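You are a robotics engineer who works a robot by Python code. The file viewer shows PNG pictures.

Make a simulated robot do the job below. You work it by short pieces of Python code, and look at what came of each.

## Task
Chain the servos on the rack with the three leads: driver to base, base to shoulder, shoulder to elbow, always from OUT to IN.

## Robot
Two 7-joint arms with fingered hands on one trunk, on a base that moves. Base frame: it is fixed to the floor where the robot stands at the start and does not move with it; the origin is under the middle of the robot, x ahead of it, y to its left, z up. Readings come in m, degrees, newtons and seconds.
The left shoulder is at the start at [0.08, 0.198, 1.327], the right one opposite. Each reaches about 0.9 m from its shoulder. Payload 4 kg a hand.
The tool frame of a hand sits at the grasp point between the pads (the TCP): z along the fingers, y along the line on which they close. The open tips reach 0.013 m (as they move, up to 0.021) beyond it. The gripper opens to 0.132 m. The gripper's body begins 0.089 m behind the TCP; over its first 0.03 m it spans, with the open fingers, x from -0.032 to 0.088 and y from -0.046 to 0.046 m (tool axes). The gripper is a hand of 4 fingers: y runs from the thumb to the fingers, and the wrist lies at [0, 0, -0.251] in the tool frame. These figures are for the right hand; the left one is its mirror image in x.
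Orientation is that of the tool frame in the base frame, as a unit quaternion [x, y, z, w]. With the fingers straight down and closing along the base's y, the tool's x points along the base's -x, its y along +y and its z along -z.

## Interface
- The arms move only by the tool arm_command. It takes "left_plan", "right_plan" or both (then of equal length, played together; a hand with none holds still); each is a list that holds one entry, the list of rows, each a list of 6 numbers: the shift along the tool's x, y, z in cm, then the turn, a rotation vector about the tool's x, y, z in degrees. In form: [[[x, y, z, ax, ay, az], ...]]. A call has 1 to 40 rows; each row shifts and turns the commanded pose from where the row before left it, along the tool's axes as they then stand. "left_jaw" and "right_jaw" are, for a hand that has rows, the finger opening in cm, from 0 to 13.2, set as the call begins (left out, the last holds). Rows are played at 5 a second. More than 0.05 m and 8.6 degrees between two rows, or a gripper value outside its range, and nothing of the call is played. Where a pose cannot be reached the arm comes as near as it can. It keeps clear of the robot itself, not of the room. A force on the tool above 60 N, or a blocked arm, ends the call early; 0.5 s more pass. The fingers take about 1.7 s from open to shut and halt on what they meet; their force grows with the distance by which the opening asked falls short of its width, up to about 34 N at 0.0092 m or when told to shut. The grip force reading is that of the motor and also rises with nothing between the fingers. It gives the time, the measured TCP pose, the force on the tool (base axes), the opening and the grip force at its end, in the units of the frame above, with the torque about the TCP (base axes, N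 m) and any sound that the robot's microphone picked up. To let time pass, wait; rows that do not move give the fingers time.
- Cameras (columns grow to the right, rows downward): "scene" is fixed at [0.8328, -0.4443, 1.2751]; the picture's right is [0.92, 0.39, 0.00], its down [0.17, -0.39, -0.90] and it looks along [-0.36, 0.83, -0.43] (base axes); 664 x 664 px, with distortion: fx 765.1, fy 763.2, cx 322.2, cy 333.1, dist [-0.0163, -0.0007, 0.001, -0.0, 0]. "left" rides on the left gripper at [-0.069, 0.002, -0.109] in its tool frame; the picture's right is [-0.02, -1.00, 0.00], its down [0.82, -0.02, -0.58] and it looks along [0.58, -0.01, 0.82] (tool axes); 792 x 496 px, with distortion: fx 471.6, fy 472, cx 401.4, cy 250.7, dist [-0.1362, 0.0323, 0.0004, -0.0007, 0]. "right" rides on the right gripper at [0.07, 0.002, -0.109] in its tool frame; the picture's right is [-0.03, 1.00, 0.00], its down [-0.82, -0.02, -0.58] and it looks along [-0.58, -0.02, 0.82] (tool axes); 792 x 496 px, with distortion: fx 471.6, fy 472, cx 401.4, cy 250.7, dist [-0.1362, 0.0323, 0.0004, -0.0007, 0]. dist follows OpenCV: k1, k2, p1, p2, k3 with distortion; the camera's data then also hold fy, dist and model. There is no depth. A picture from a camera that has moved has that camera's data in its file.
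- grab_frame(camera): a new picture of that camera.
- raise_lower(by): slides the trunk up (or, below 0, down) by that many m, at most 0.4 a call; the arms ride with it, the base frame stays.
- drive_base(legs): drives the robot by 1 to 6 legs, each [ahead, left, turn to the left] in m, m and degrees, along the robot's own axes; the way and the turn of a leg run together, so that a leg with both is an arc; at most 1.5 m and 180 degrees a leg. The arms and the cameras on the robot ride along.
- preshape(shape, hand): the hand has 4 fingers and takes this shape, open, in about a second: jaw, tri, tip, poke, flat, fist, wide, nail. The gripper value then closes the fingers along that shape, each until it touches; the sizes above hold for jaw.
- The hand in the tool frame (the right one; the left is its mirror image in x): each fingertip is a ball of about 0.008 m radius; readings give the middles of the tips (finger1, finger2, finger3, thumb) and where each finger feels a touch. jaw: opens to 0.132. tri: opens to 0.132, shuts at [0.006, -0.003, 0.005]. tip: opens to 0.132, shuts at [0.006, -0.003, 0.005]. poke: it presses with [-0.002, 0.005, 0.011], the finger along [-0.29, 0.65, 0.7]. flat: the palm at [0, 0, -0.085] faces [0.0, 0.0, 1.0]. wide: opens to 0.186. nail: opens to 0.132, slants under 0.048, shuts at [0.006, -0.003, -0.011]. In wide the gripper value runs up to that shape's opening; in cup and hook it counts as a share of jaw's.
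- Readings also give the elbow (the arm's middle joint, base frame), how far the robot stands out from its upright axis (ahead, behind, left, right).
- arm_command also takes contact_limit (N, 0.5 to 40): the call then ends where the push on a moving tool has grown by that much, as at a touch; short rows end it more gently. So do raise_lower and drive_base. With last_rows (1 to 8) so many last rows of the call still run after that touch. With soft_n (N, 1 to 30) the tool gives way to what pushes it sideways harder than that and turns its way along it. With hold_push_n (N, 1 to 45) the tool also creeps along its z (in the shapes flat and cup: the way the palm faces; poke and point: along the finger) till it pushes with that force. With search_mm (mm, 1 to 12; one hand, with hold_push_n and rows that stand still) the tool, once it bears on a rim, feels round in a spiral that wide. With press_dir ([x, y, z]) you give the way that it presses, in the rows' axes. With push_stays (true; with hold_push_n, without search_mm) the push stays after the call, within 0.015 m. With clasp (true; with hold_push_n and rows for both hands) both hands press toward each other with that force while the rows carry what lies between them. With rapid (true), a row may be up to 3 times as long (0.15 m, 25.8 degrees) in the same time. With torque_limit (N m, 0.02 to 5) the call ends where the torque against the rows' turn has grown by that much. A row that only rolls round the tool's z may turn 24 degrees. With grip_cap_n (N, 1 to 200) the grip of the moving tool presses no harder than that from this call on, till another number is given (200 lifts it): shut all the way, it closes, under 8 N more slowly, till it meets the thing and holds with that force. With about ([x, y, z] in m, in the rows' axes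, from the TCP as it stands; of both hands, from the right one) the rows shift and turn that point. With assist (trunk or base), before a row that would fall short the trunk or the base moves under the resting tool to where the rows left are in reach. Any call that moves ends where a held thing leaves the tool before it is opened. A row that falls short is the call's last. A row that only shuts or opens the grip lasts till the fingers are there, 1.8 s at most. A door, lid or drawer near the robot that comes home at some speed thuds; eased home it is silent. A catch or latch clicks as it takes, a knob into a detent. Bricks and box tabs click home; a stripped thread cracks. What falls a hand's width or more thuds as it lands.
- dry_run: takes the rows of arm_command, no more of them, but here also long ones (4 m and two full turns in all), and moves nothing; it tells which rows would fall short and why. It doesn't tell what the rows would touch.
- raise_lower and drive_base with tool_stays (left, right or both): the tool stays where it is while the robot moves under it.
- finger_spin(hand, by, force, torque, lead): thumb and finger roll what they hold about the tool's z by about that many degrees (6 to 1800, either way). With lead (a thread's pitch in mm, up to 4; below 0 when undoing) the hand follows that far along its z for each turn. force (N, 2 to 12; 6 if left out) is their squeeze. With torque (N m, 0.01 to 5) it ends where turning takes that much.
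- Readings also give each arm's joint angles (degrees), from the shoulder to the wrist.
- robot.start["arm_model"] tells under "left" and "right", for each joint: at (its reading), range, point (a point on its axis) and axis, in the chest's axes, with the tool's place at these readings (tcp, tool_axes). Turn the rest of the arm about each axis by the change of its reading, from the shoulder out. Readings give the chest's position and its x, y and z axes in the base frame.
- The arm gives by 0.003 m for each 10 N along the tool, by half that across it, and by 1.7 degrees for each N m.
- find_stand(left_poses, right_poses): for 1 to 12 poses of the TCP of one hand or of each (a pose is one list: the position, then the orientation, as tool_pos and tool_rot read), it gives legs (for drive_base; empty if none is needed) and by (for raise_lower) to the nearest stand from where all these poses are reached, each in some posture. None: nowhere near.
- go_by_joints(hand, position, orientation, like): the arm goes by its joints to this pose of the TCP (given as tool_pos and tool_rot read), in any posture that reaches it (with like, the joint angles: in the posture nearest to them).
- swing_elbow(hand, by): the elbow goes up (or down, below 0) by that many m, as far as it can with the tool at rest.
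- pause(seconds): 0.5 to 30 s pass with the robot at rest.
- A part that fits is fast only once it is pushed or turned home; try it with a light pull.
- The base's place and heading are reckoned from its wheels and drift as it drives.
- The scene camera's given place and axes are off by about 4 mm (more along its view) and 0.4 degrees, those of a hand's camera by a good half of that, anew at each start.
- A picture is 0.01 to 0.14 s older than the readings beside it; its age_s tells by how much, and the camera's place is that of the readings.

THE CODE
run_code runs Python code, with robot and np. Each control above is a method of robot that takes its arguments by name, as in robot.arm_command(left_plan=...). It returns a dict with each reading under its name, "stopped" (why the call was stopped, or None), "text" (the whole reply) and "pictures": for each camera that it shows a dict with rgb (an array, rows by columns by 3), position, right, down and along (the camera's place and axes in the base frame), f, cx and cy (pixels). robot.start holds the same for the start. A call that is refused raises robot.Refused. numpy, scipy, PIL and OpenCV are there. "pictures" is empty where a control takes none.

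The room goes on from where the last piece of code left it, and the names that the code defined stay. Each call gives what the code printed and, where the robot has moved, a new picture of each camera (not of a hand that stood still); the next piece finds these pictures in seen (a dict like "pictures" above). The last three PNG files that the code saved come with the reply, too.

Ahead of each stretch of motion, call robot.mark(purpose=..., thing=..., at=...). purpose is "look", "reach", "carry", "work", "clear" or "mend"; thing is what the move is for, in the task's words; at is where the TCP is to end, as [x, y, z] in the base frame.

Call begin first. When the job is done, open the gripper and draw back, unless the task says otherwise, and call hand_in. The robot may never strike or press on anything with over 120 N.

Request:
begin()

```text
The code runs in /workdir/runs/start0.
time: 0.0
left_tool_pos: [0.3112, 0.4707, 0.986]
left_tool_rot: [0.001, 1.0, 0.002, 0.0]
left_wrist_force: [-0.1, 0.3, 0.2]
left_wrist_torque: [0.0, -0.02, 0.01]
left_width: 0.1318
left_grip_force: 0.1
left_shape: jaw
left_fingertips: [[-0.0174, 0.0741, 0.0058], [0.0183, 0.0736, 0.0046], [0.0179, -0.0744, 0.0049], [-0.0178, -0.074, 0.005]]
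left_joint angles: [49.8, -36.1, 95.3, 57.0, 67.6, -156.8, 107.8]
left_elbow: [0.1188, 0.2459, 1.134]
right_tool_pos: [0.579, 0.0422, 1.0691]
right_tool_rot: [0.0, 1.0, 0.0, -0.001]
right_wrist_force: [-0.4, -0.7, -0.4]
right_wrist_torque: [0.02, 0.02, 0.04]
right_width: 0.1321
right_grip_force: 0.0
right_shape: jaw
right_fingertips: [[0.018, 0.0742, 0.0047], [-0.0179, 0.074, 0.0052], [-0.0178, -0.0739, 0.0043], [0.0183, -0.0733, 0.0046]]
right_joint angles: [-25.6, 34.2, 50.6, 33.4, 105.6, 164.0, 41.3]
right_elbow: [0.3183, -0.082, 1.2071]
trunk travel left (down, up): [-0.737, 0.103]
robot x, y, heading: [0.0059, -0.0015, -0.1]
stands out: [0.64, 0.275, 0.553, 0.287]
chest position: [0.0026, 0.0013, 1.3275]
chest axes: [[1.0, 0.0, -0.0021], [0.0, 1.0, -0.0013], [0.0021, 0.0013, 1.0]]
at 0 s; pictures: scene, right, left
```

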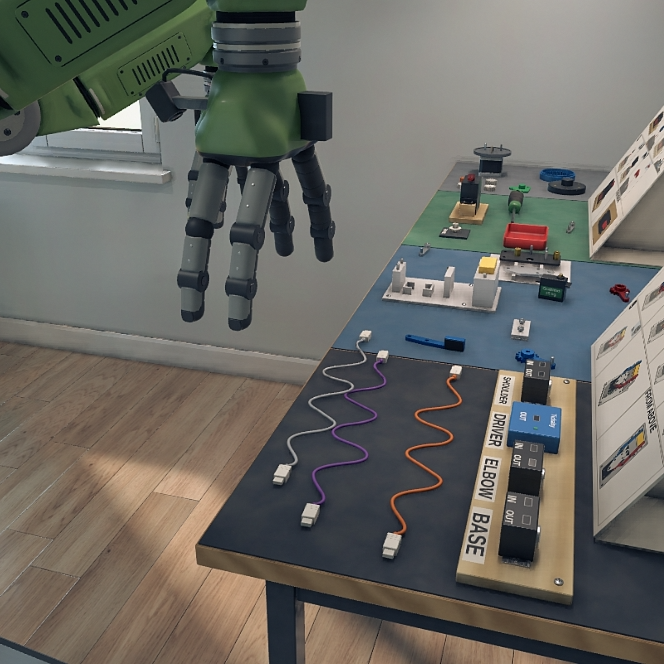

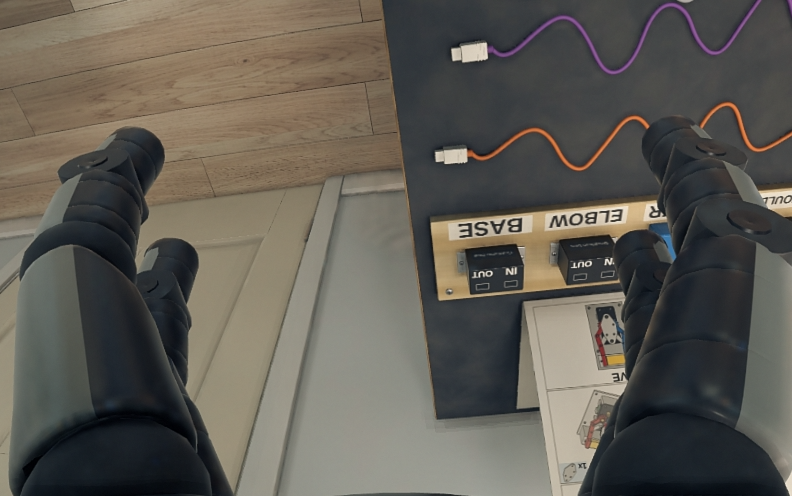

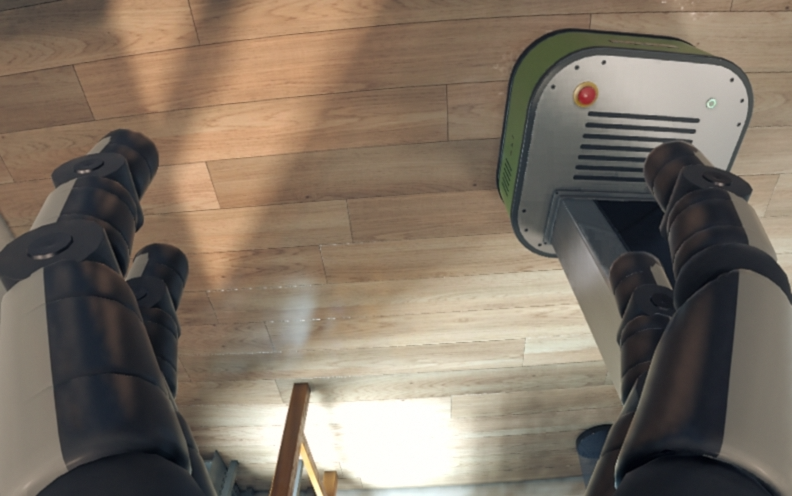

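```python
import numpy as np, cv2
from PIL import Image
print(robot.start.keys())
P=robot.start['pictures']
for k,v in P.items():
    print(k,{a:(b if a!='rgb' else b.shape) for a,b in v.items()})
print(robot.start['arm_model'])
def crop(rgb,box,s,name):
    im=Image.fromarray(rgb).crop(box)
    im=im.resize((int(im.width*s),int(im.height*s)),Image.LANCZOS); im.save(name)
crop(P['scene']['rgb'],(440,330,620,620),4,'a.png')
crop(P['scene']['rgb'],(250,310,490,580),4,'b.png')
crop(P['right']['rgb'],(420,0,792,320),3,'c.png')
print([m for m in dir(robot) if not m.startswith('_')])
```

```text
dict_keys(['stopped', 'text', 'time', 'left_tool_pos', 'left_tool_rot', 'left_wrist_force', 'left_wrist_torque', 'left_width', 'left_grip_force', 'left_shape', 'left_fingertips', 'left_joint angles', 'left_elbow', 'right_tool_pos', 'right_tool_rot', 'right_wrist_force', 'right_wrist_torque', 'right_width', 'right_grip_force', 'right_shape', 'right_fingertips', 'right_joint angles', 'right_elbow', 'trunk travel left (down, up)', 'robot x, y, heading', 'stands out', 'chest position', 'chest axes', 'pictures', 'arm_model'])
scene {'position': array([ 0.8328, -0.4443,  1.2751]), 'right': array([0.9195, 0.3931, 0.    ]), 'down': array([ 0.1681, -0.3932, -0.904 ]), 'along': array([-0.3554,  0.8312, -0.4276]), 'f': 765.1, 'cx': 322.2, 'cy': 333.1, 'fy': 763.2, 'dist': array([-0.0163, -0.0007,  0.001 , -0.    ,  0.    ]), 'model': 'radial', 'age_s': 0.044, 'rgb': (664, 664, 3)}
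right {'position': array([0.5093, 0.0438, 1.1781]), 'right': array([ 0.0235,  0.9997, -0.0015]), 'down': array([ 0.8168, -0.0184,  0.5767]), 'along': array([ 0.5765, -0.0148, -0.8169]), 'f': 471.6, 'cx': 401.4, 'cy': 250.7, 'fy': 472.0, 'dist': array([-0.1362,  0.0323,  0.0004, -0.0007,  0.    ]), 'model': 'radial', 'age_s': 0.023, 'rgb': (496, 792, 3)}
left {'position': array([0.3795, 0.471 , 1.0961]), 'right': array([ 0.0235, -0.9997, -0.0014]), 'down': array([-0.8159, -0.02  ,  0.5778]), 'along': array([-0.5777, -0.0125, -0.8162]), 'f': 471.6, 'cx': 401.4, 'cy': 250.7, 'fy': 472.0, 'dist': array([-0.1362,  0.0323,  0.0004, -0.0007,  0.    ]), 'model': 'radial', 'age_s': 0.05, 'rgb': (496, 792, 3)}
{'left': {'at': [49.8, -36.08, 95.28, 57.01, 67.64, -156.76, 107.81], 'range': [[-107.0, 107.0], [-66.0, 124.0], [-26.0, 95.0], [2.0, 147.0], [-164.0, 164.0], [-164.0, 164.0], [-172.0, 172.0]], 'point': [[0.077, 0.1957, 0.1006], [0.0772, 0.1958, 0.0006], [0.0136, 0.1205, -0.1354], [0.1188, 0.2448, -0.1901], [0.1855, 0.3239, -0.179], [0.3055, 0.4659, -0.0869], [0.3058, 0.4662, -0.1569]], 'axis': [[-0.0021, -0.0013, 1.0], [0.7638, -0.6454, 0.0008], [0.7638, -0.6454, 0.0008], [0.7638, -0.6454, 0.0008], [-0.5781, -0.6847, -0.4438], [-0.2673, -0.8262, 0.4959], [-0.0039, -0.0039, 1.0]], 'slides': [False, False, False, False, False, False, False], 'tcp': [0.3065, 0.4669, -0.3383], 'tool_axes': [[-1.0, 0.0005, -0.0039], [0.0005, 1.0, 0.0039], [0.0039, 0.0039, -1.0]]}, 'right': {'at': [-25.65, 34.16, 50.64, 33.37, 105.65, 164.04, 41.3], 'range': [[-107.0, 107.0], [-66.0, 124.0], [-26.0, 95.0], [2.0, 147.0], [-164.0, 164.0], [-164.0, 164.0], [-172.0, 172.0]], 'point': [[0.077, -0.1994, 0.1001], [0.0772, -0.1992, 0.0001], [0.1625, -0.1582, -0.1387], [0.3161, -0.0845, -0.1176], [0.409,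 -0.0399, -0.103], [0.5737, 0.0392, -0.0046], [0.574, 0.0393, -0.0746]], 'axis': [[0.0021, 0.0013, -1.0], [0.4328, -0.9015, -0.0002], [0.4328, -0.9015, -0.0002], [0.4328, -0.9015, -0.0002], [0.7937, 0.3809, 0.4743], [0.6523, 0.5724, -0.4968], [0.0035, 0.0019, -1.0]], 'slides': [False, False, False, False, False, False, False], 'tcp': [0.5746, 0.0396, -0.256], 'tool_axes': [[-1.0, 0.0, -0.0035], [0.0, 1.0, 0.0018], [0.0035, 0.0019, -1.0]]}}
['Refused', 'start']
at 0 s; pictures: a.png, b.png, c.png
```

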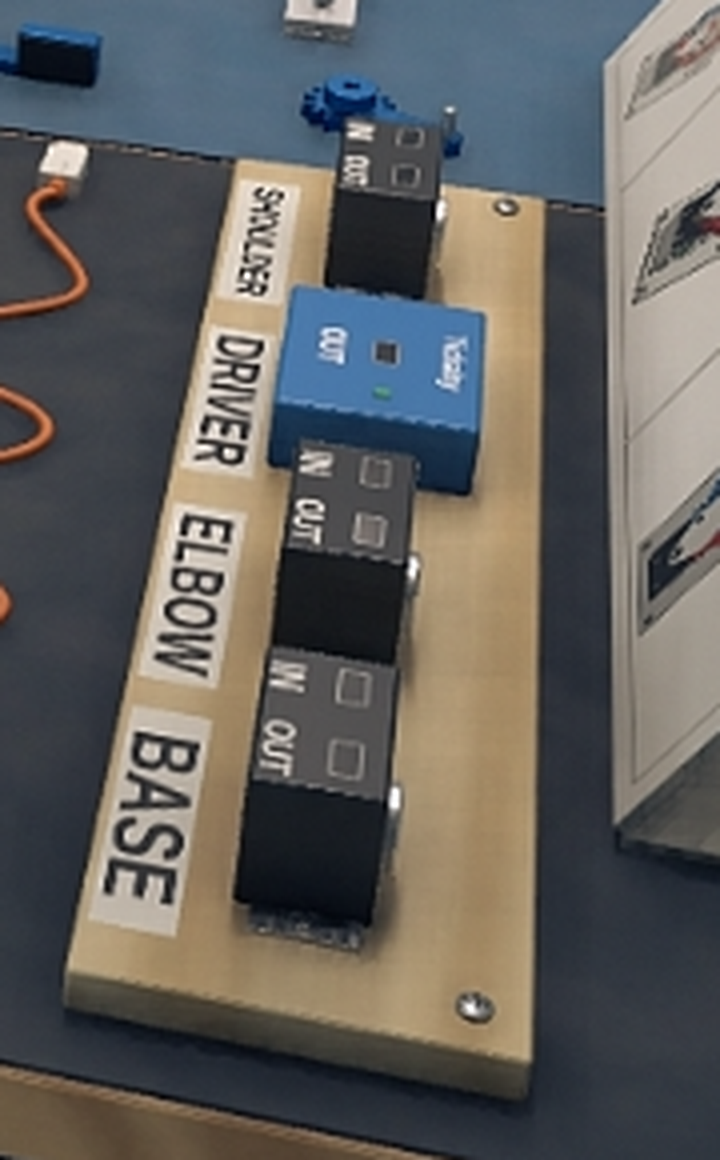

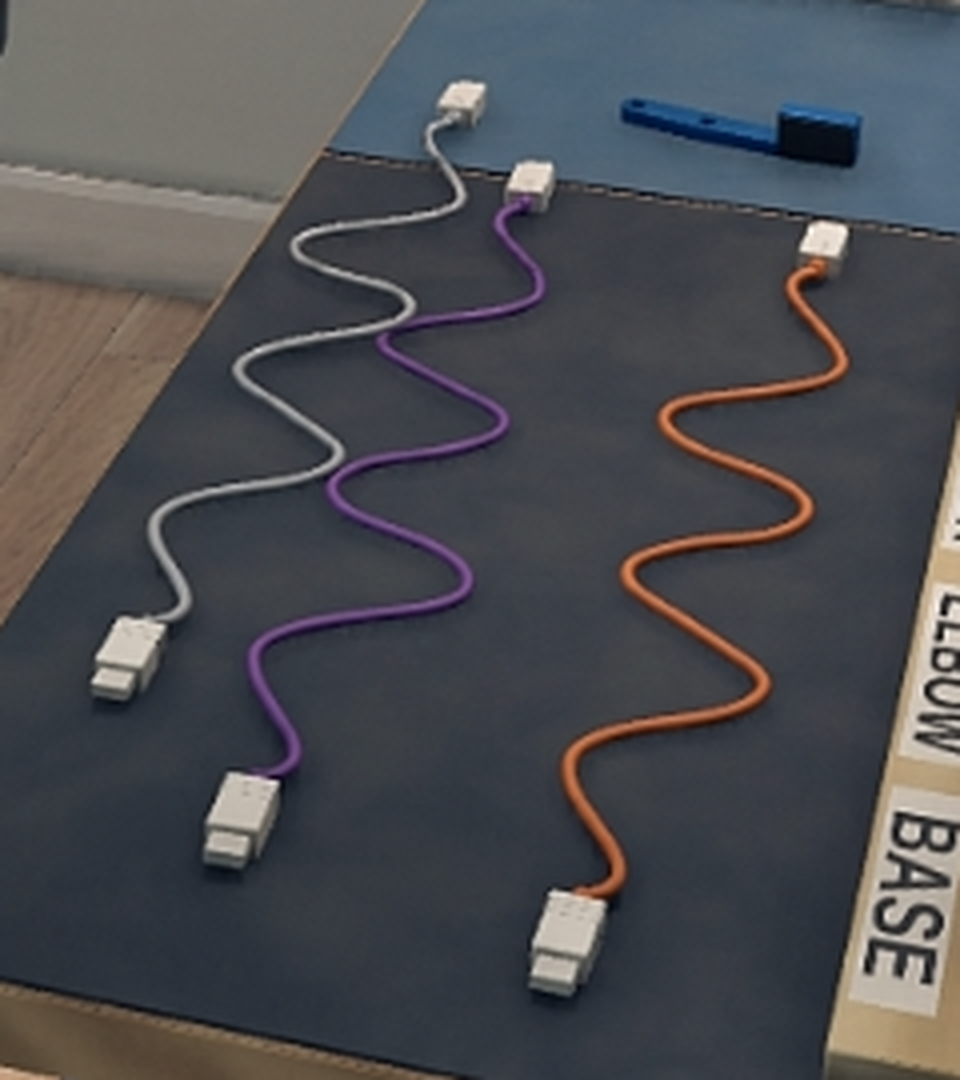

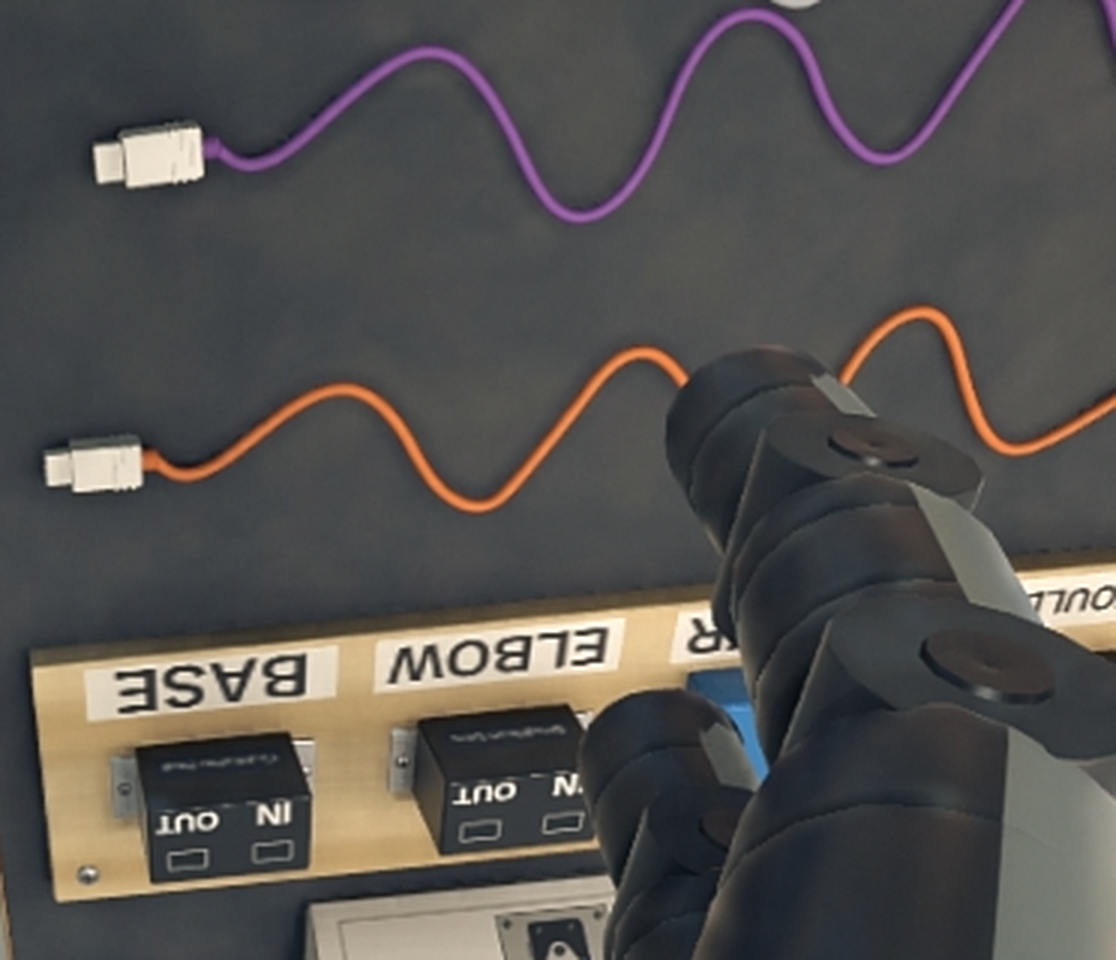

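```python
from scipy.spatial.transform import Rotation as Rot
np.set_printoptions(precision=4,suppress=True,linewidth=160)
def K(c): return np.array([[c['f'],0,c['cx']],[0,c['fy'],c['cy']],[0,0,1.]])
def camR(c): return np.array([c['right'],c['down'],c['along']]).T
def ray(c,uv):
    n=cv2.undistortPointsIter(np.array([[uv]],float),K(c),np.array(c['dist'],float),None,None,(3,100,1e-10))[0,0]
    d=camR(c)@np.array([n[0],n[1],1.]); return np.array(c['position']),d/np.linalg.norm(d)
def proj(c,p):
    p=np.atleast_2d(p).astype(float); q=(p-c['position'])@camR(c)
    uv,_=cv2.projectPoints(q,np.zeros(3),np.zeros(3),K(c),np.array(c['dist'],float)); return uv[:,0].squeeze()
def onz(c,uv,z):
    o,d=ray(c,uv); return o+d*(z-o[2])/d[2]
def tri(*obs):
    A=np.zeros((3,3));b=np.zeros(3);R=[]
    for c,uv in obs:
        o,d=ray(c,uv);M=np.eye(3)-np.outer(d,d);A+=M;b+=M@o;R.append((o,M))
    p=np.linalg.solve(A,b); return p,[round(1000*np.linalg.norm(M@(p-o)),1) for o,M in R]
S0=P['scene'];R0=P['right']
a=lambda x,y:(440+(x+.5)/4-.5,330+(y+.5)/4-.5)
b=lambda x,y:(250+(x+.5)/4-.5,310+(y+.5)/4-.5)
c=lambda x,y:(420+(x+.5)/3-.5,0+(y+.5)/3-.5)
for n,s,r in [('baseOUT',a(345,760),c(188,860)),('baseIN',a(353,688),c(273,852)),('elbOUT',a(369,529),c(480,830)),('elbIN',a(375,472),c(563,823)),
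  ('screw',a(474,1006),c(87,874)),('board corner near',a(66,962),c(32,663)),('board corner far',a(532,1058),c(56,901)),
  ('orange plug top',b(568,925),c(108,467)),('purple plug top',b(243,806),c(163,158)),('orange bend',b(766,686),c(478,507)),('purple bend',b(468,580),c(580,217))]:
    print(n,*tri((S0,s),(R0,r)))
```

```text
baseOUT [0.7867 0.1115 0.8451] [np.float64(0.6), np.float64(0.6)]
baseIN [0.7841 0.1374 0.8452] [np.float64(0.6), np.float64(0.6)]
elbOUT [0.7772 0.2011 0.8454] [np.float64(0.6), np.float64(0.6)]
elbIN [0.7747 0.2267 0.8456] [np.float64(0.3), np.float64(0.3)]
screw [0.8215 0.0848 0.8105] [np.float64(1.3), np.float64(1.3)]
board corner near [0.7384 0.0655 0.809 ] [np.float64(1.8), np.float64(1.8)]
board corner far [0.8344 0.0748 0.8096] [np.float64(1.6), np.float64(1.6)]
orange plug top [0.6747 0.086  0.8045] [np.float64(0.4), np.float64(0.4)]
purple plug top [0.5889 0.097  0.8038] [np.float64(0.0), np.float64(0.0)]
orange bend [0.6908 0.1982 0.7998] [np.float64(0.6), np.float64(0.6)]
purple bend [0.6043 0.2113 0.8012] [np.float64(0.6), np.float64(0.6)]
at 0 s; pictures: none, as the robot has not moved
```

```python
def ortho(c,z,x0,x1,y0,y1,res,name=None,grid=0.02):
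    # picture: up = +x, left = +y
    xs=np.arange(x1,x0,-res);ys=np.arange(y1,y0,-res)
    X,Y=np.meshgrid(xs,ys,indexing='ij')
    uv=proj(c,np.c_[X.ravel(),Y.ravel(),np.full(X.size,z)]).reshape(X.shape+(2,)).astype(np.float32)
    im=cv2.remap(np.ascontiguousarray(c['rgb']),uv[...,0],uv[...,1],cv2.INTER_CUBIC)
    if grid:
        for x in np.arange(np.ceil(x0/grid)*grid,x1,grid):
            r=int(round((x1-x)/res)); cv2.line(im,(0,r),(12,r),(255,255,0),1); cv2.putText(im,'%.3f'%x,(14,r+4),0,0.38,(255,255,0),1)
            for y in np.arange(np.ceil(y0/grid)*grid,y1,grid):
                cc=int(round((y1-y)/res)); cv2.circle(im,(cc,r),1,(0,255,0),-1)
        for y in np.arange(np.ceil(y0/grid)*grid,y1,grid):
            cc=int(round((y1-y)/res)); cv2.line(im,(cc,0),(cc,12),(255,255,0),1); cv2.putText(im,'%.3f'%y,(cc-18,24),0,0.38,(255,255,0),1)
    if name: Image.fromarray(im).save(name)
    return im
ortho(S0,0.803,0.46,0.95,0.0,0.56,0.0005,'a.png',0.04)
ortho(S0,0.845,0.72,0.84,0.08,0.42,0.00028,'b.png')
ortho(R0,0.804,0.55,0.72,0.05,0.2,0.00018,'c.png')
```

```text
at 0 s; pictures: a.png, b.png, c.png
```

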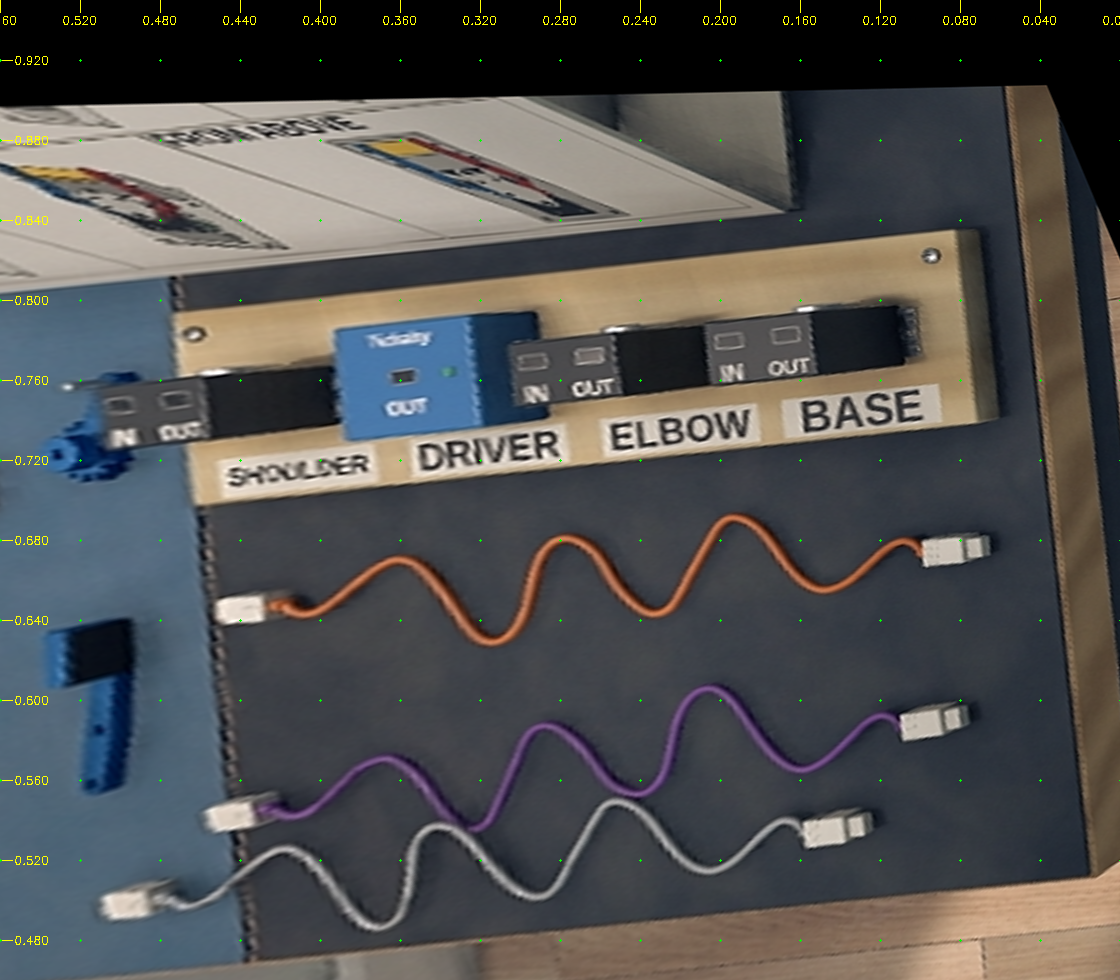

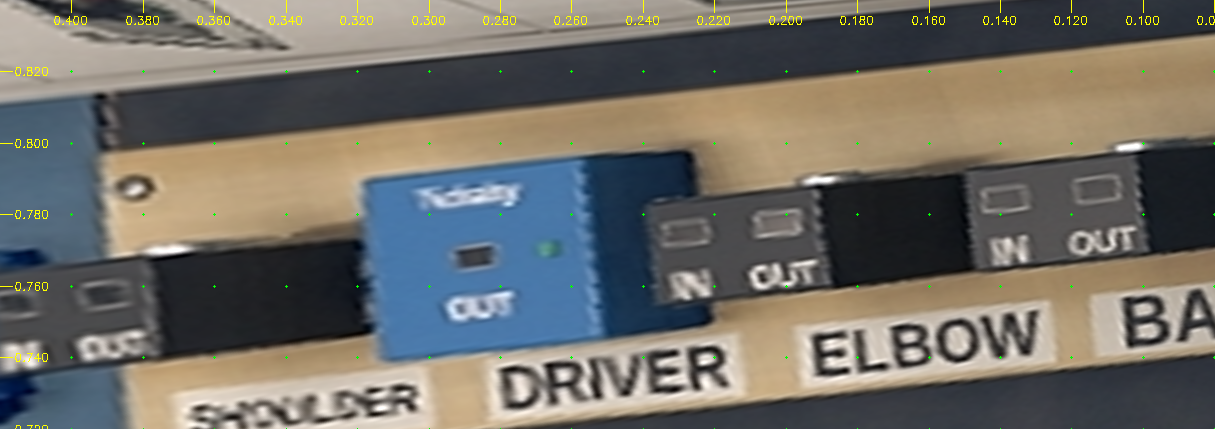

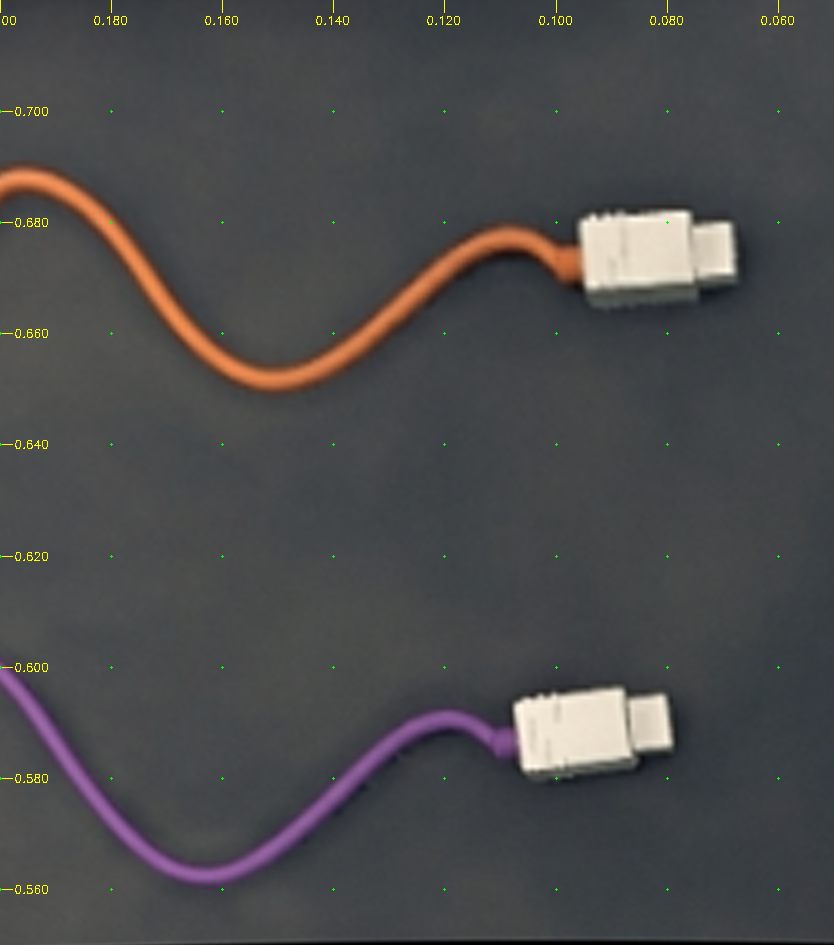

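```python
from scipy.optimize import least_squares
AM=robot.start['arm_model']
def fk(h,q,full=False):
    m=AM[h];R=np.eye(3);t=np.zeros(3);pts=[]
    for i in range(7):
        ax=np.array(m['axis'][i]);ax=ax/np.linalg.norm(ax);p=np.array(m['point'][i])
        pts.append(R@p+t)
        Ri=Rot.from_rotvec(ax*np.radians(q[i]-m['at'][i])).as_matrix()
        t=t+R@(p-Ri@p);R=R@Ri
    T=np.array(m['tool_axes']).T
    return (R@np.array(m['tcp'])+t,R@T,pts) if full else (R@np.array(m['tcp'])+t,R@T)
def ik(h,p,Rm,chest,q0=None,n=12,seed=0):
    m=AM[h];lo,hi=np.array(m['range']).T;mid=(lo+hi)/2;hw=(hi-lo)/2
    rng=np.random.default_rng(seed);out=[]
    def f(q):
        a,Rr=fk(h,q)
        return np.r_[(a+chest-p)*1000,np.degrees(Rot.from_matrix(Rr@Rm.T).as_rotvec())*3,0.5*((q-mid)/hw)**3]
    for k in range(n if q0 is None else 1):
        s=least_squares(f,np.clip(q0,lo+.01,hi-.01) if q0 is not None else lo+(hi-lo)*rng.uniform(.1,.9,7),bounds=(lo,hi),max_nfev=60)
        e=np.linalg.norm(s.fun[:6])
        if e<1 or q0 is not None: out.append((round(float(np.min(np.minimum(s.x-lo,hi-s.x))),0),np.round(s.x),round(float(e),1)))
    out.sort(key=lambda x:-x[0]); return out
U=lambda v:np.array(v,float)/np.linalg.norm(v)
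def frame(z,y):
    z=U(z);y=np.array(y,float);y=U(y-z*(y@z));return np.array([np.cross(y,z),y,z]).T
print(fk('right',AM['right']['at']))
s=np.sin(np.radians(45))
for ch in ([0,0,1.3275],[0.1,0.25,1.3275]):
  print('chest',ch)
  for h,n,p,Rm in [('right','pickL',[.645,.44,.805],frame([0,s,-s],[1,0,0])),('right','pickR',[.675,.085,.805],frame([0,-s,-s],[-1,0,0])),
     ('right','ins drv',[.765,.305,.85],frame([s,0,-s],[0,1,0])),('right','ins base',[.785,.137,.85],frame([s,0,-s],[0,1,0])),
     ('left','pickL',[.645,.44,.805],frame([0,s,-s],[-1,0,0])),('left','pickR',[.675,.085,.805],frame([0,-s,-s],[1,0,0])),
     ('left','ins drv',[.765,.305,.85],frame([s,0,-s],[0,-1,0])),('left','ins base',[.785,.137,.85],frame([s,0,-s],[0,-1,0]))]:
    r=ik(h,np.array(p),Rm,np.array(ch),n=5); print(h,n,r[:2])
```

```text
(array([ 0.5746,  0.0396, -0.256 ]), array([[-1.    ,  0.    ,  0.0035],
       [ 0.    ,  1.    ,  0.0019],
       [-0.0035,  0.0018, -1.    ]]))
chest [0, 0, 1.3275]
right pickL []
right pickR []
right ins drv []
right ins base []
left pickL []
left pickR []
left ins drv [(38.0, array([ 12.,  29.,  12.,  47.,  26., -51., -94.]), 0.0)]
left ins base [(36.0, array([ -6.,  33.,  10.,  43.,   6., -47., -68.]), 0.0), (3.0, array([ -6.,  34.,   7.,  45., 161.,  48.,  87.]), 0.0)]
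chest [0.1, 0.25, 1.3275]
right pickL []
right pickR [(24.0, array([-23.,  46.,  -2.,  27., 103., 112.,  -7.]), 0.0), (24.0, array([ -23.,   46.,   -2.,   27.,   -4., -112., -114.]), 0.0)]
right ins drv [(49.0, array([-32.,  15.,  23.,  53., -10., -64., -32.]), 0.0), (29.0, array([-32.,  19.,  13.,  61., 135.,  66., 112.]), 0.0)]
right ins base [(53.0, array([-11.,   0.,  37.,  55.,   5., -57., -60.]), 0.0), (11.0, array([-11.,  11.,  11.,  75., 153.,  63.,  87.]), 0.0)]
left pickL [(37.0, array([-22.,  25.,  15.,  39.,  97., 121., -19.]), 0.0), (36.0, array([ -22.,   25.,   16.,   38.,   -0., -120., -116.]), 0.0)]
left pickR []
left ins drv [(55.0, array([-19.,  -1.,  37.,  57.,  -1., -60., -49.]), 0.0), (18.0, array([-19.,  10.,  13.,  75., 146.,  65.,  95.]), 0.0)]
left ins base [(37.0, array([-36.,  31.,  11.,  44., -16., -60., -26.]), 0.0), (32.0, array([-36.,  32.,   9.,  45., 132.,  61., 122.]), 0.0)]
at 0 s; pictures: none, as the robot has not moved
```

```python
import time
t0=time.time()
for ch in ([0.1,0.25,1.2],[0.15,0.27,1.25],[0.05,0.27,1.15]):
  print('chest',ch)
  for h,n,p,Rm in [('right','pickL',[.645,.44,.805],frame([0,s,-s],[1,0,0])),('right','pickR',[.675,.085,.805],frame([0,-s,-s],[-1,0,0])),
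     ('right','pickL camdown',[.645,.44,.805],frame([0,.3,-1],[-1,0,0])),('right','pickR camdown',[.675,.085,.805],frame([0,-.3,-1],[1,0,0])),
     ('right','ins drv',[.765,.305,.85],frame([s,0,-s],[0,1,0])),('right','ins base',[.785,.137,.85],frame([s,0,-s],[0,1,0])),
     ('right','ins horiz',[.765,.305,.85],frame([1,0,-.3],[0,-1,0])),
     ('right','vert thick',[.785,.11,.85],frame([0,0,-1],[1,0,0])),('right','vert thick2',[.785,.11,.85],frame([0,0,-1],[-1,0,0])),
     ('left','pickL',[.645,.44,.805],frame([0,s,-s],[-1,0,0])),('left','pickR',[.675,.085,.805],frame([0,-s,-s],[1,0,0])),]:
    r=ik(h,np.array(p),Rm,np.array(ch),n=4); print(h,n,r[:2])
print(time.time()-t0)
```

```text
chest [0.1, 0.25, 1.2]
right pickL []
right pickR [(25.0, array([-23.,  24.,  39.,  30.,  83., 139., -39.]), 0.0), (25.0, array([ -23.,   24.,   39.,   30.,   10., -139., -112.]), 0.0)]
right pickL camdown [(40.0, array([ -34.,   34.,   27.,   42.,   52., -114., -106.]), 0.0), (11.0, array([-34.,  41.,   9.,  57., 153., 119.,  -4.]), 0.0)]
right pickR camdown [(29.0, array([ -12.,   11.,   60.,   31.,   32., -133.,   57.]), 0.0), (25.0, array([-12.,  13.,  52.,  41., 109., 139., 134.]), 0.0)]
right ins drv [(45.0, array([-32.,   7.,  50.,  51.,  -0., -81., -34.]), 0.0), (33.0, array([-32.,  22.,  14.,  79., 131.,  91.,  93.]), 0.0)]
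right ins base [(43.0, array([-11.,  -3.,  52.,  62.,  14., -79., -56.]), 0.0), (19.0, array([-11.,  16.,  11.,  92., 145.,  90.,  73.]), 0.0)]
right ins horiz [(51.0, array([-36.,   4.,  25.,  71., 113.,  52., -48.]), 0.0), (0.0, array([ -36.,  -11.,   84.,    5.,  -67.,  -41., -172.]), 0.0)]
right vert thick [(32.0, array([ -6.,  57.,   6.,  42., 132., 131., 138.]), 0.0), (32.0, array([ -6.,  57.,   6.,  42., 132., 131., 138.]), 0.0)]
right vert thick2 [(34.0, array([  -6.,   54.,   12.,   36.,   46., -129., -128.]), 0.0), (31.0, array([ -6.,  55.,  10.,  38., 133., 130., -41.]), 0.0)]
left pickL [(25.0, array([-21.,  10.,  54.,  30.,  83., 139., -41.]), 0.0), (25.0, array([ -21.,   10.,   54.,   30.,    9., -139., -115.]), 0.0)]
left pickR []
chest [0.15, 0.27, 1.25]
right pickL []
right pickR [(30.0, array([-23.,   7.,  49.,  33.,  88., 134., -33.]), 0.0), (30.0, array([ -23.,    7.,   49.,   32.,    7., -134., -113.]), 0.0)]
right pickL camdown [(41.0, array([ -35.,   16.,   41.,   43.,   49., -110., -108.]), 0.0), (11.0, array([-35.,  28.,  10.,  69., 153., 120.,  -2.]), 0.0)]
right pickR camdown [(29.0, array([ -11.,   -5.,   66.,   38.,   29., -128.,   53.]), 0.0), (27.0, array([-11.,  -0.,  51.,  54., 111., 137., 135.]), 0.0)]
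right ins drv [(45.0, array([-33.,  -6.,  50.,  60.,  -3., -78., -33.]), 0.0), (33.0, array([-33.,  10.,  14.,  88., 131.,  87.,  96.]), 0.0)]
right ins base [(53.0, array([-10., -11.,  42.,  78.,  14., -77., -58.]), 0.0), (16.0, array([-10.,   4.,  12.,  99., 148.,  84.,  75.]), 0.0)]
right ins horiz [(51.0, array([-38.,  -6.,  25.,  75., 107.,  50., -39.]), 0.0), (0.0, array([ -38.,  -24.,   74.,   28.,  -66.,  -44., -172.]), 0.0)]
right vert thick [(31.0, array([  -4.,   30.,   39.,   33.,   45., -127.,   49.]), 0.0), (28.0, array([ -4.,  36.,  18.,  52., 129., 136., 133.]), 0.0)]
right vert thick2 [(35.0, array([  -4.,   31.,   35.,   37.,   46., -129., -130.]), 0.0), (32.0, array([ -4.,  32.,  31.,  41., 132., 131., -44.]), 0.0)]
left pickL [(27.0, array([-26.,  -0.,  58.,  32.,  86., 137., -32.]), 0.0), (27.0, array([ -26.,   -0.,   58.,   31.,   10., -137., -108.]), 0.0)]
left pickR []
chest [0.05, 0.27, 1.15]
right pickL []
right pickR [(25.0, array([-19.,  39.,  27.,  31.,  82., 139., -44.]), 0.0), (25.0, array([ -19.,   39.,   27.,   31.,    8., -139., -118.]), 0.0)]
right pickL camdown [(38.0, array([ -30.,   48.,   17.,   40.,   55., -119., -107.]), 0.0), (11.0, array([-30.,  52.,   7.,  48., 153., 122.,  -9.]), 0.0)]
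right pickR camdown [(26.0, array([  -9.,   28.,   49.,   28.,   34., -137.,   56.]), 0.0), (23.0, array([ -9.,  29.,  43.,  35., 108., 141., 129.]), 0.0)]
right ins drv [(46.0, array([-27.,  18.,  45.,  48.,   5., -85., -39.]), 0.0), (31.0, array([-27.,  31.,  13.,  74., 133.,  93.,  86.]), 0.0)]
right ins base [(42.0, array([ -8.,   9.,  53.,  52.,  18., -82., -59.]), 0.0), (18.0, array([ -8.,  27.,  11.,  85., 146.,  94.,  69.]), 0.0)]
right ins horiz [(42.0, array([-31.,   6.,  34.,  64., 122.,  51., -58.]), 0.0)]
right vert thick []
right vert thick2 []
left pickL [(21.0, array([-22.,  28.,  41.,  28.,  79., 143., -46.]), 0.0), (21.0, array([ -22.,   28.,   41.,   28.,   12., -143., -113.]), 0.0)]
left pickR []
17.83116054534912
at 0 s; pictures: none, as the robot has not moved
```

```python
def rodr(a,th):
    x,y,z=a;Kx=np.array([[0,-z,y],[z,0,-x],[-y,x,0]]);return np.eye(3)+np.sin(th)*Kx+(1-np.cos(th))*Kx@Kx
MD={}
for h in AM:
    m=AM[h];T=np.array(m['tool_axes']).T;u_,_,v_=np.linalg.svd(T)
    MD[h]=dict(ax=np.array([U(a_) for a_ in m['axis']]),pt=np.array(m['point']),at=np.array(m['at']),tcp=np.array(m['tcp']),T=u_@v_,lo=np.array(m['range'])[:,0],hi=np.array(m['range'])[:,1])
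def fkj(h,q):
    m=MD[h];R=np.eye(3);t=np.zeros(3);A=[];Pp=[]
    for i in range(7):
        A.append(R@m['ax'][i]);Pp.append(R@m['pt'][i]+t)
        Ri=rodr(m['ax'][i],np.radians(q[i]-m['at'][i]));t=t+R@(m['pt'][i]-Ri@m['pt'][i]);R=R@Ri
    p=R@m['tcp']+t;A=np.array(A);Pp=np.array(Pp)
    return p,R@m['T'],np.vstack([np.cross(A,p-Pp).T,A.T*0.3]),Pp
def ik1(h,p,Rm,chest,q,it=80,null=0.05):
    m=MD[h];q=np.array(q,float);mid=(m['lo']+m['hi'])/2;hw=(m['hi']-m['lo'])/2
    for k in range(it):
        a_,Rr,J,_=fkj(h,q);e=np.r_[p-chest-a_,0.3*cv2.Rodrigues(Rm@Rr.T)[0].ravel()]
        Ji=J.T@np.linalg.inv(J@J.T+1e-4*np.eye(6));dq=Ji@e
        if k<it-8: dq+=(np.eye(7)-Ji@J)@(-null*4*((q-mid)/hw)**3)
        dq*=min(1,0.4/(np.abs(dq).max()+1e-9));q=np.clip(q+np.degrees(dq),m['lo'],m['hi'])
    return q,np.linalg.norm(e)*1000
def ik(h,p,Rm,chest,n=12):
    m=MD[h];rng=np.random.default_rng(1);out=[]
    for k in range(n):
        q0=np.r_[0,20,30,50,rng.uniform(-140,140),rng.uniform(40,120)*(-1)**k,rng.uniform(-150,150)]
        q,e=ik1(h,np.array(p),Rm,np.array(chest),q0,50)
        if e<1 and all(np.abs(q-o[1]).max()>25 for o in out): out.append((int(np.min(np.minimum(q-m['lo'],m['hi']-q))),np.round(q).astype(int)))
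    out.sort(key=lambda x:-x[0]);return [(a_,list(map(int,b_))) for a_,b_ in out]
t0=time.time()
for ch in ([0.1,0.25,1.3275],[0.12,0.27,1.25]):
  print('chest',ch)
  for h,n,p,Rm in [('right','pickL',[.645,.44,.805],frame([0,s,-s],[1,0,0])),('right','pickR',[.675,.085,.805],frame([0,-s,-s],[-1,0,0])),
     ('right','pickL camdown',[.645,.44,.805],frame([0,.3,-1],[-1,0,0])),('right','pickR camdown',[.675,.085,.805],frame([0,-.3,-1],[1,0,0])),
     ('right','ins drv',[.765,.305,.85],frame([s,0,-s],[0,1,0])),('right','ins base',[.785,.137,.85],frame([s,0,-s],[0,1,0])),
     ('right','ins horiz',[.765,.305,.85],frame([1,0,-.3],[0,-1,0])),
     ('right','vert thick',[.785,.11,.85],frame([0,0,-1],[1,0,0])),('right','vert thick2',[.785,.11,.85],frame([0,0,-1],[-1,0,0])),
     ('left','pickL',[.645,.44,.805],frame([0,s,-s],[-1,0,0])),('left','pickR',[.675,.085,.805],frame([0,-s,-s],[1,0,0])),]:
    r=ik(h,np.array(p),Rm,np.array(ch),n=16); print(h,n,r[:3])
print(time.time()-t0)
```

```text
chest [0.1, 0.25, 1.3275]
right pickL [(34, [-24, 31, 9, 39, 67, -77, 31]), (6, [-24, 27, 25, 22, -153, 72, 165])]
right pickR [(24, [-23, 46, -2, 27, 103, 112, -7]), (23, [-23, 46, -1, 26, -4, -112, -114])]
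right pickL camdown [(28, [-34, 45, 2, 35, 40, -87, -124])]
right pickR camdown [(34, [-12, 18, 34, 36, 20, -112, 49]), (22, [-12, 27, 8, 59, 123, 120, 150])]
right ins drv [(48, [-32, 15, 22, 54, -10, -64, -32]), (28, [-32, 19, 14, 60, 135, 65, 112])]
right ins base [(49, [-11, 6, 23, 67, 6, -61, -59]), (40, [-11, -4, 50, 43, 3, -53, -60]), (10, [-11, 9, 16, 72, 153, 62, 87])]
right ins horiz [(43, [-36, 11, 18, 47, 88, 41, -9]), (17, [-36, 5, 41, 22, -82, -40, -155])]
right vert thick []
right vert thick2 []
left pickL [(39, [-22, 26, 13, 41, 97, 121, -19]), (33, [-22, 24, 19, 35, -1, -119, -116])]
left pickR [(28, [-20, 39, 3, 33, 69, -77, 25]), (11, [-20, 37, 13, 22, -152, 74, 160])]
chest [0.12, 0.27, 1.25]
right pickL [(42, [-23, 10, 39, 44, 69, -91, 46]), (37, [-23, 21, 12, 67, 71, -97, 52]), (2, [-23, 6, 56, 24, -161, 85, 170])]
right pickR [(29, [-22, 18, 39, 32, 5, -131, -115]), (27, [-22, 21, 26, 45, 85, 136, -37])]
right pickL camdown [(45, [-34, 29, 19, 54, 51, -113, -108]), (7, [-34, 30, 16, 56, 157, 114, -2])]
right pickR camdown [(31, [-10, 4, 60, 34, 27, -125, 51]), (20, [-10, 18, 21, 70, 105, 144, 127])]
right ins drv [(57, [-31, 4, 38, 64, -1, -79, -35]), (30, [-31, 13, 18, 78, 133, 83, 97])]
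right ins base [(58, [-9, -1, 32, 79, 15, -77, -59]), (35, [-9, -13, 60, 56, 11, -68, -61]), (13, [-9, 6, 19, 88, 150, 80, 76])]
right ins horiz [(56, [-36, -4, 31, 65, 107, 46, -36]), (8, [-36, 7, 7, 82, -44, -48, 164]), (0, [-36, -16, 72, 22, -68, -40, -171])]
right vert thick [(29, [-4, 42, 25, 31, 42, -122, 46]), (29, [-4, 48, 7, 47, 134, 128, 138])]
right vert thick2 [(37, [-4, 44, 17, 39, 44, -125, -132]), (28, [-4, 45, 15, 41, 136, 126, -41])]
left pickL [(28, [-25, 9, 49, 31, 8, -135, -111]), (22, [-25, 12, 35, 45, 82, 141, -39])]
left pickR [(41, [-23, 22, 26, 44, 69, -89, 44]), (2, [-23, 18, 44, 23, -160, 83, 169])]
13.704010963439941
at 0 s; pictures: none, as the robot has not moved
```

```python
LOG=[]
def show(r,h=None):
    global ST
    ST=r;LOG.append({k:v for k,v in r.items() if k!='pictures'})
    if h is None: print(r['text'])
    else:
        for l in r['text'].split('\n'):
            if not l.startswith('left' if h=='right' else 'right') and not l.startswith(('stands','chest axes','robot x','trunk')): print(l)
    return r
robot.mark(purpose='reach',thing='leads and servo rack',at=[0.43,0.73,0.986])
r=robot.drive_base(legs=[[0.12,0.26,0]]);show(r)
D1=r['pictures'];print(D1.keys())
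r=robot.preshape(shape='nail',hand='left');show(r,'left')
r=robot.preshape(shape='tip',hand='right');show(r,'right')
```

```text
time: 2.7
left_tool_pos: [0.4331, 0.7395, 0.9853]
left_tool_rot: [-0.002, 1.0, 0.0, -0.001]
left_wrist_force: [0.3, 0.1, -0.1]
left_wrist_torque: [-0.05, 0.01, 0.01]
left_width: 0.1318
left_grip_force: 0.1
left_shape: jaw
left_fingertips: [[-0.0174, 0.0741, 0.0058], [0.0183, 0.0736, 0.0046], [0.0179, -0.0744, 0.0049], [-0.0178, -0.074, 0.005]]
left_joint angles: [49.8, -36.1, 95.4, 56.8, 67.7, -156.8, 107.8]
left_elbow: [0.2408, 0.5121, 1.1333]
right_tool_pos: [0.7026, 0.3122, 1.0678]
right_tool_rot: [-0.002, 1.0, -0.001, -0.001]
right_wrist_force: [-0.3, 0.1, -1.0]
right_wrist_torque: [0.0, -0.03, 0.05]
right_width: 0.1321
right_grip_force: 0.1
right_shape: jaw
right_fingertips: [[0.018, 0.0742, 0.0047], [-0.0179, 0.074, 0.0052], [-0.0178, -0.0739, 0.0043], [0.0183, -0.0733, 0.0046]]
right_joint angles: [-25.7, 34.2, 50.8, 33.2, 105.6, 164.1, 41.2]
right_elbow: [0.4446, 0.184, 1.2107]
trunk travel left (down, up): [-0.737, 0.103]
robot x, y, heading: [0.1248, 0.2664, 0.2]
stands out: [0.641, 0.275, 0.553, 0.286]
chest position: [0.1263, 0.2699, 1.3276]
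chest axes: [[1.0, 0.0038, -0.0024], [-0.0038, 1.0, -0.0019], [0.0024, 0.0019, 1.0]]
dict_keys([])
time: 3.6
left_tool_pos: [0.4318, 0.7382, 0.986]
left_tool_rot: [-0.002, 1.0, 0.0, -0.001]
left_wrist_force: [-0.1, -0.4, 0.4]
left_wrist_torque: [0.02, 0.0, -0.01]
left_width: 0.1318
left_grip_force: 0.1
left_shape: nail
left_fingertips: [[-0.0174, 0.0741, 0.0058], [0.0183, 0.0736, 0.0046], [0.0179, -0.0744, 0.0049], [-0.0178, -0.074, 0.005]]
left_joint angles: [49.8, -36.0, 95.3, 56.8, 67.7, -156.8, 107.8]
left_elbow: [0.2408, 0.5121, 1.1333]
chest position: [0.1258, 0.2684, 1.3281]
time: 4.5
right_tool_pos: [0.7024, 0.3125, 1.0685]
right_tool_rot: [-0.002, 1.0, -0.001, -0.001]
right_wrist_force: [-0.1, -0.5, 0.0]
right_wrist_torque: [0.03, 0.0, -0.02]
right_width: 0.1321
right_grip_force: 0.1
right_shape: tip
right_fingertips: [[0.018, 0.0742, 0.0047], [-0.0179, 0.074, 0.0052], [-0.0178, -0.0739, 0.0043], [0.0183, -0.0733, 0.0046]]
right_joint angles: [-25.7, 34.3, 50.6, 33.2, 105.6, 164.1, 41.3]
right_elbow: [0.4446, 0.184, 1.2107]
chest position: [0.126, 0.2687, 1.3281]
at 5 s; pictures: scene, right, left
```

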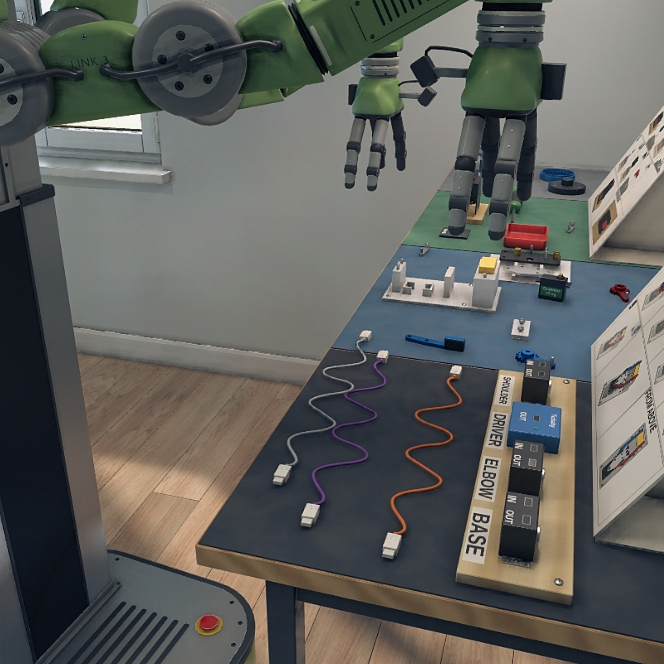

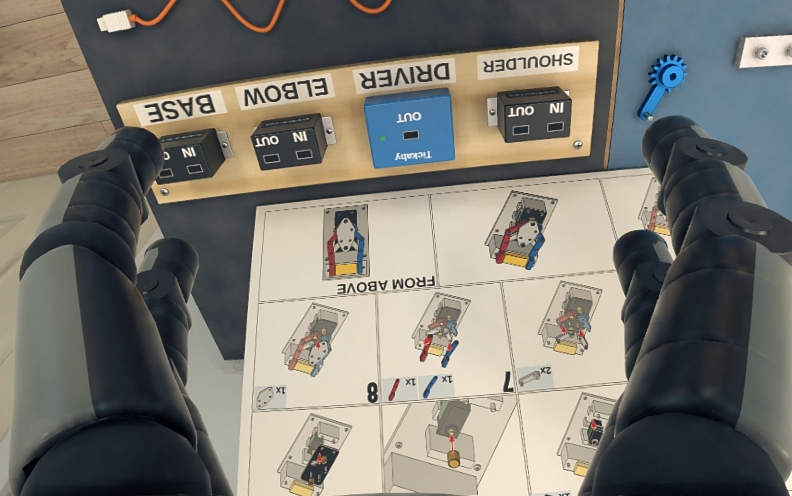

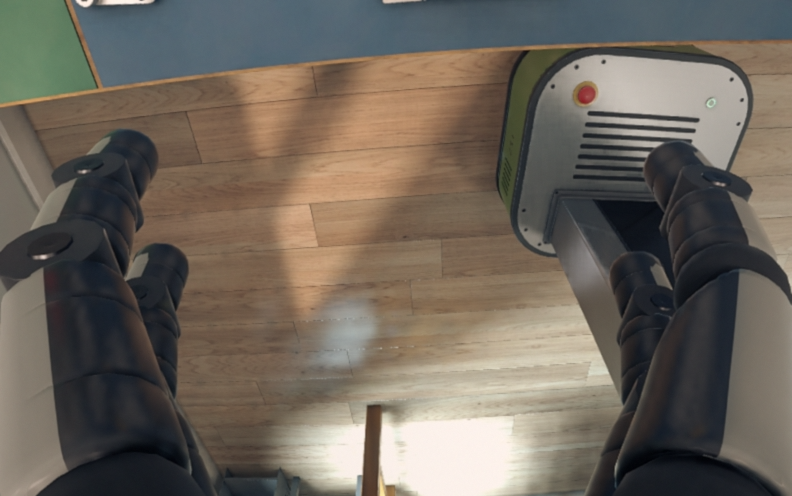

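```python
R1=seen['right'];S1=seen['scene'];L1=seen['left']
print({k:v for k,v in R1.items() if k!='rgb'});print({k:v for k,v in S1.items() if k!='rgb'})
crop(R1['rgb'],(80,0,340,210),4.5,'a.png')
crop(R1['rgb'],(350,30,610,190),4.5,'b.png')
crop(S1['rgb'],(400,0,600,250),4,'c.png')
```

```text
{'position': array([0.6328, 0.3121, 1.1776]), 'right': array([ 0.0204,  0.9998, -0.0019]), 'down': array([ 0.8163, -0.0157,  0.5774]), 'along': array([ 0.5773, -0.0133, -0.8164]), 'f': 471.6, 'cx': 401.4, 'cy': 250.7, 'fy': 472.0, 'dist': array([-0.1362,  0.0323,  0.0004, -0.0007,  0.    ]), 'model': 'radial', 'age_s': 0.053}
{'position': array([ 0.8329, -0.4443,  1.2751]), 'right': array([0.9195, 0.3931, 0.    ]), 'down': array([ 0.1681, -0.3932, -0.904 ]), 'along': array([-0.3554,  0.8312, -0.4276]), 'f': 765.1, 'cx': 322.2, 'cy': 333.1, 'fy': 763.2, 'dist': array([-0.0163, -0.0007,  0.001 , -0.    ,  0.    ]), 'model': 'radial', 'age_s': 0.041}
at 5 s; pictures: a.png, b.png, c.png
```

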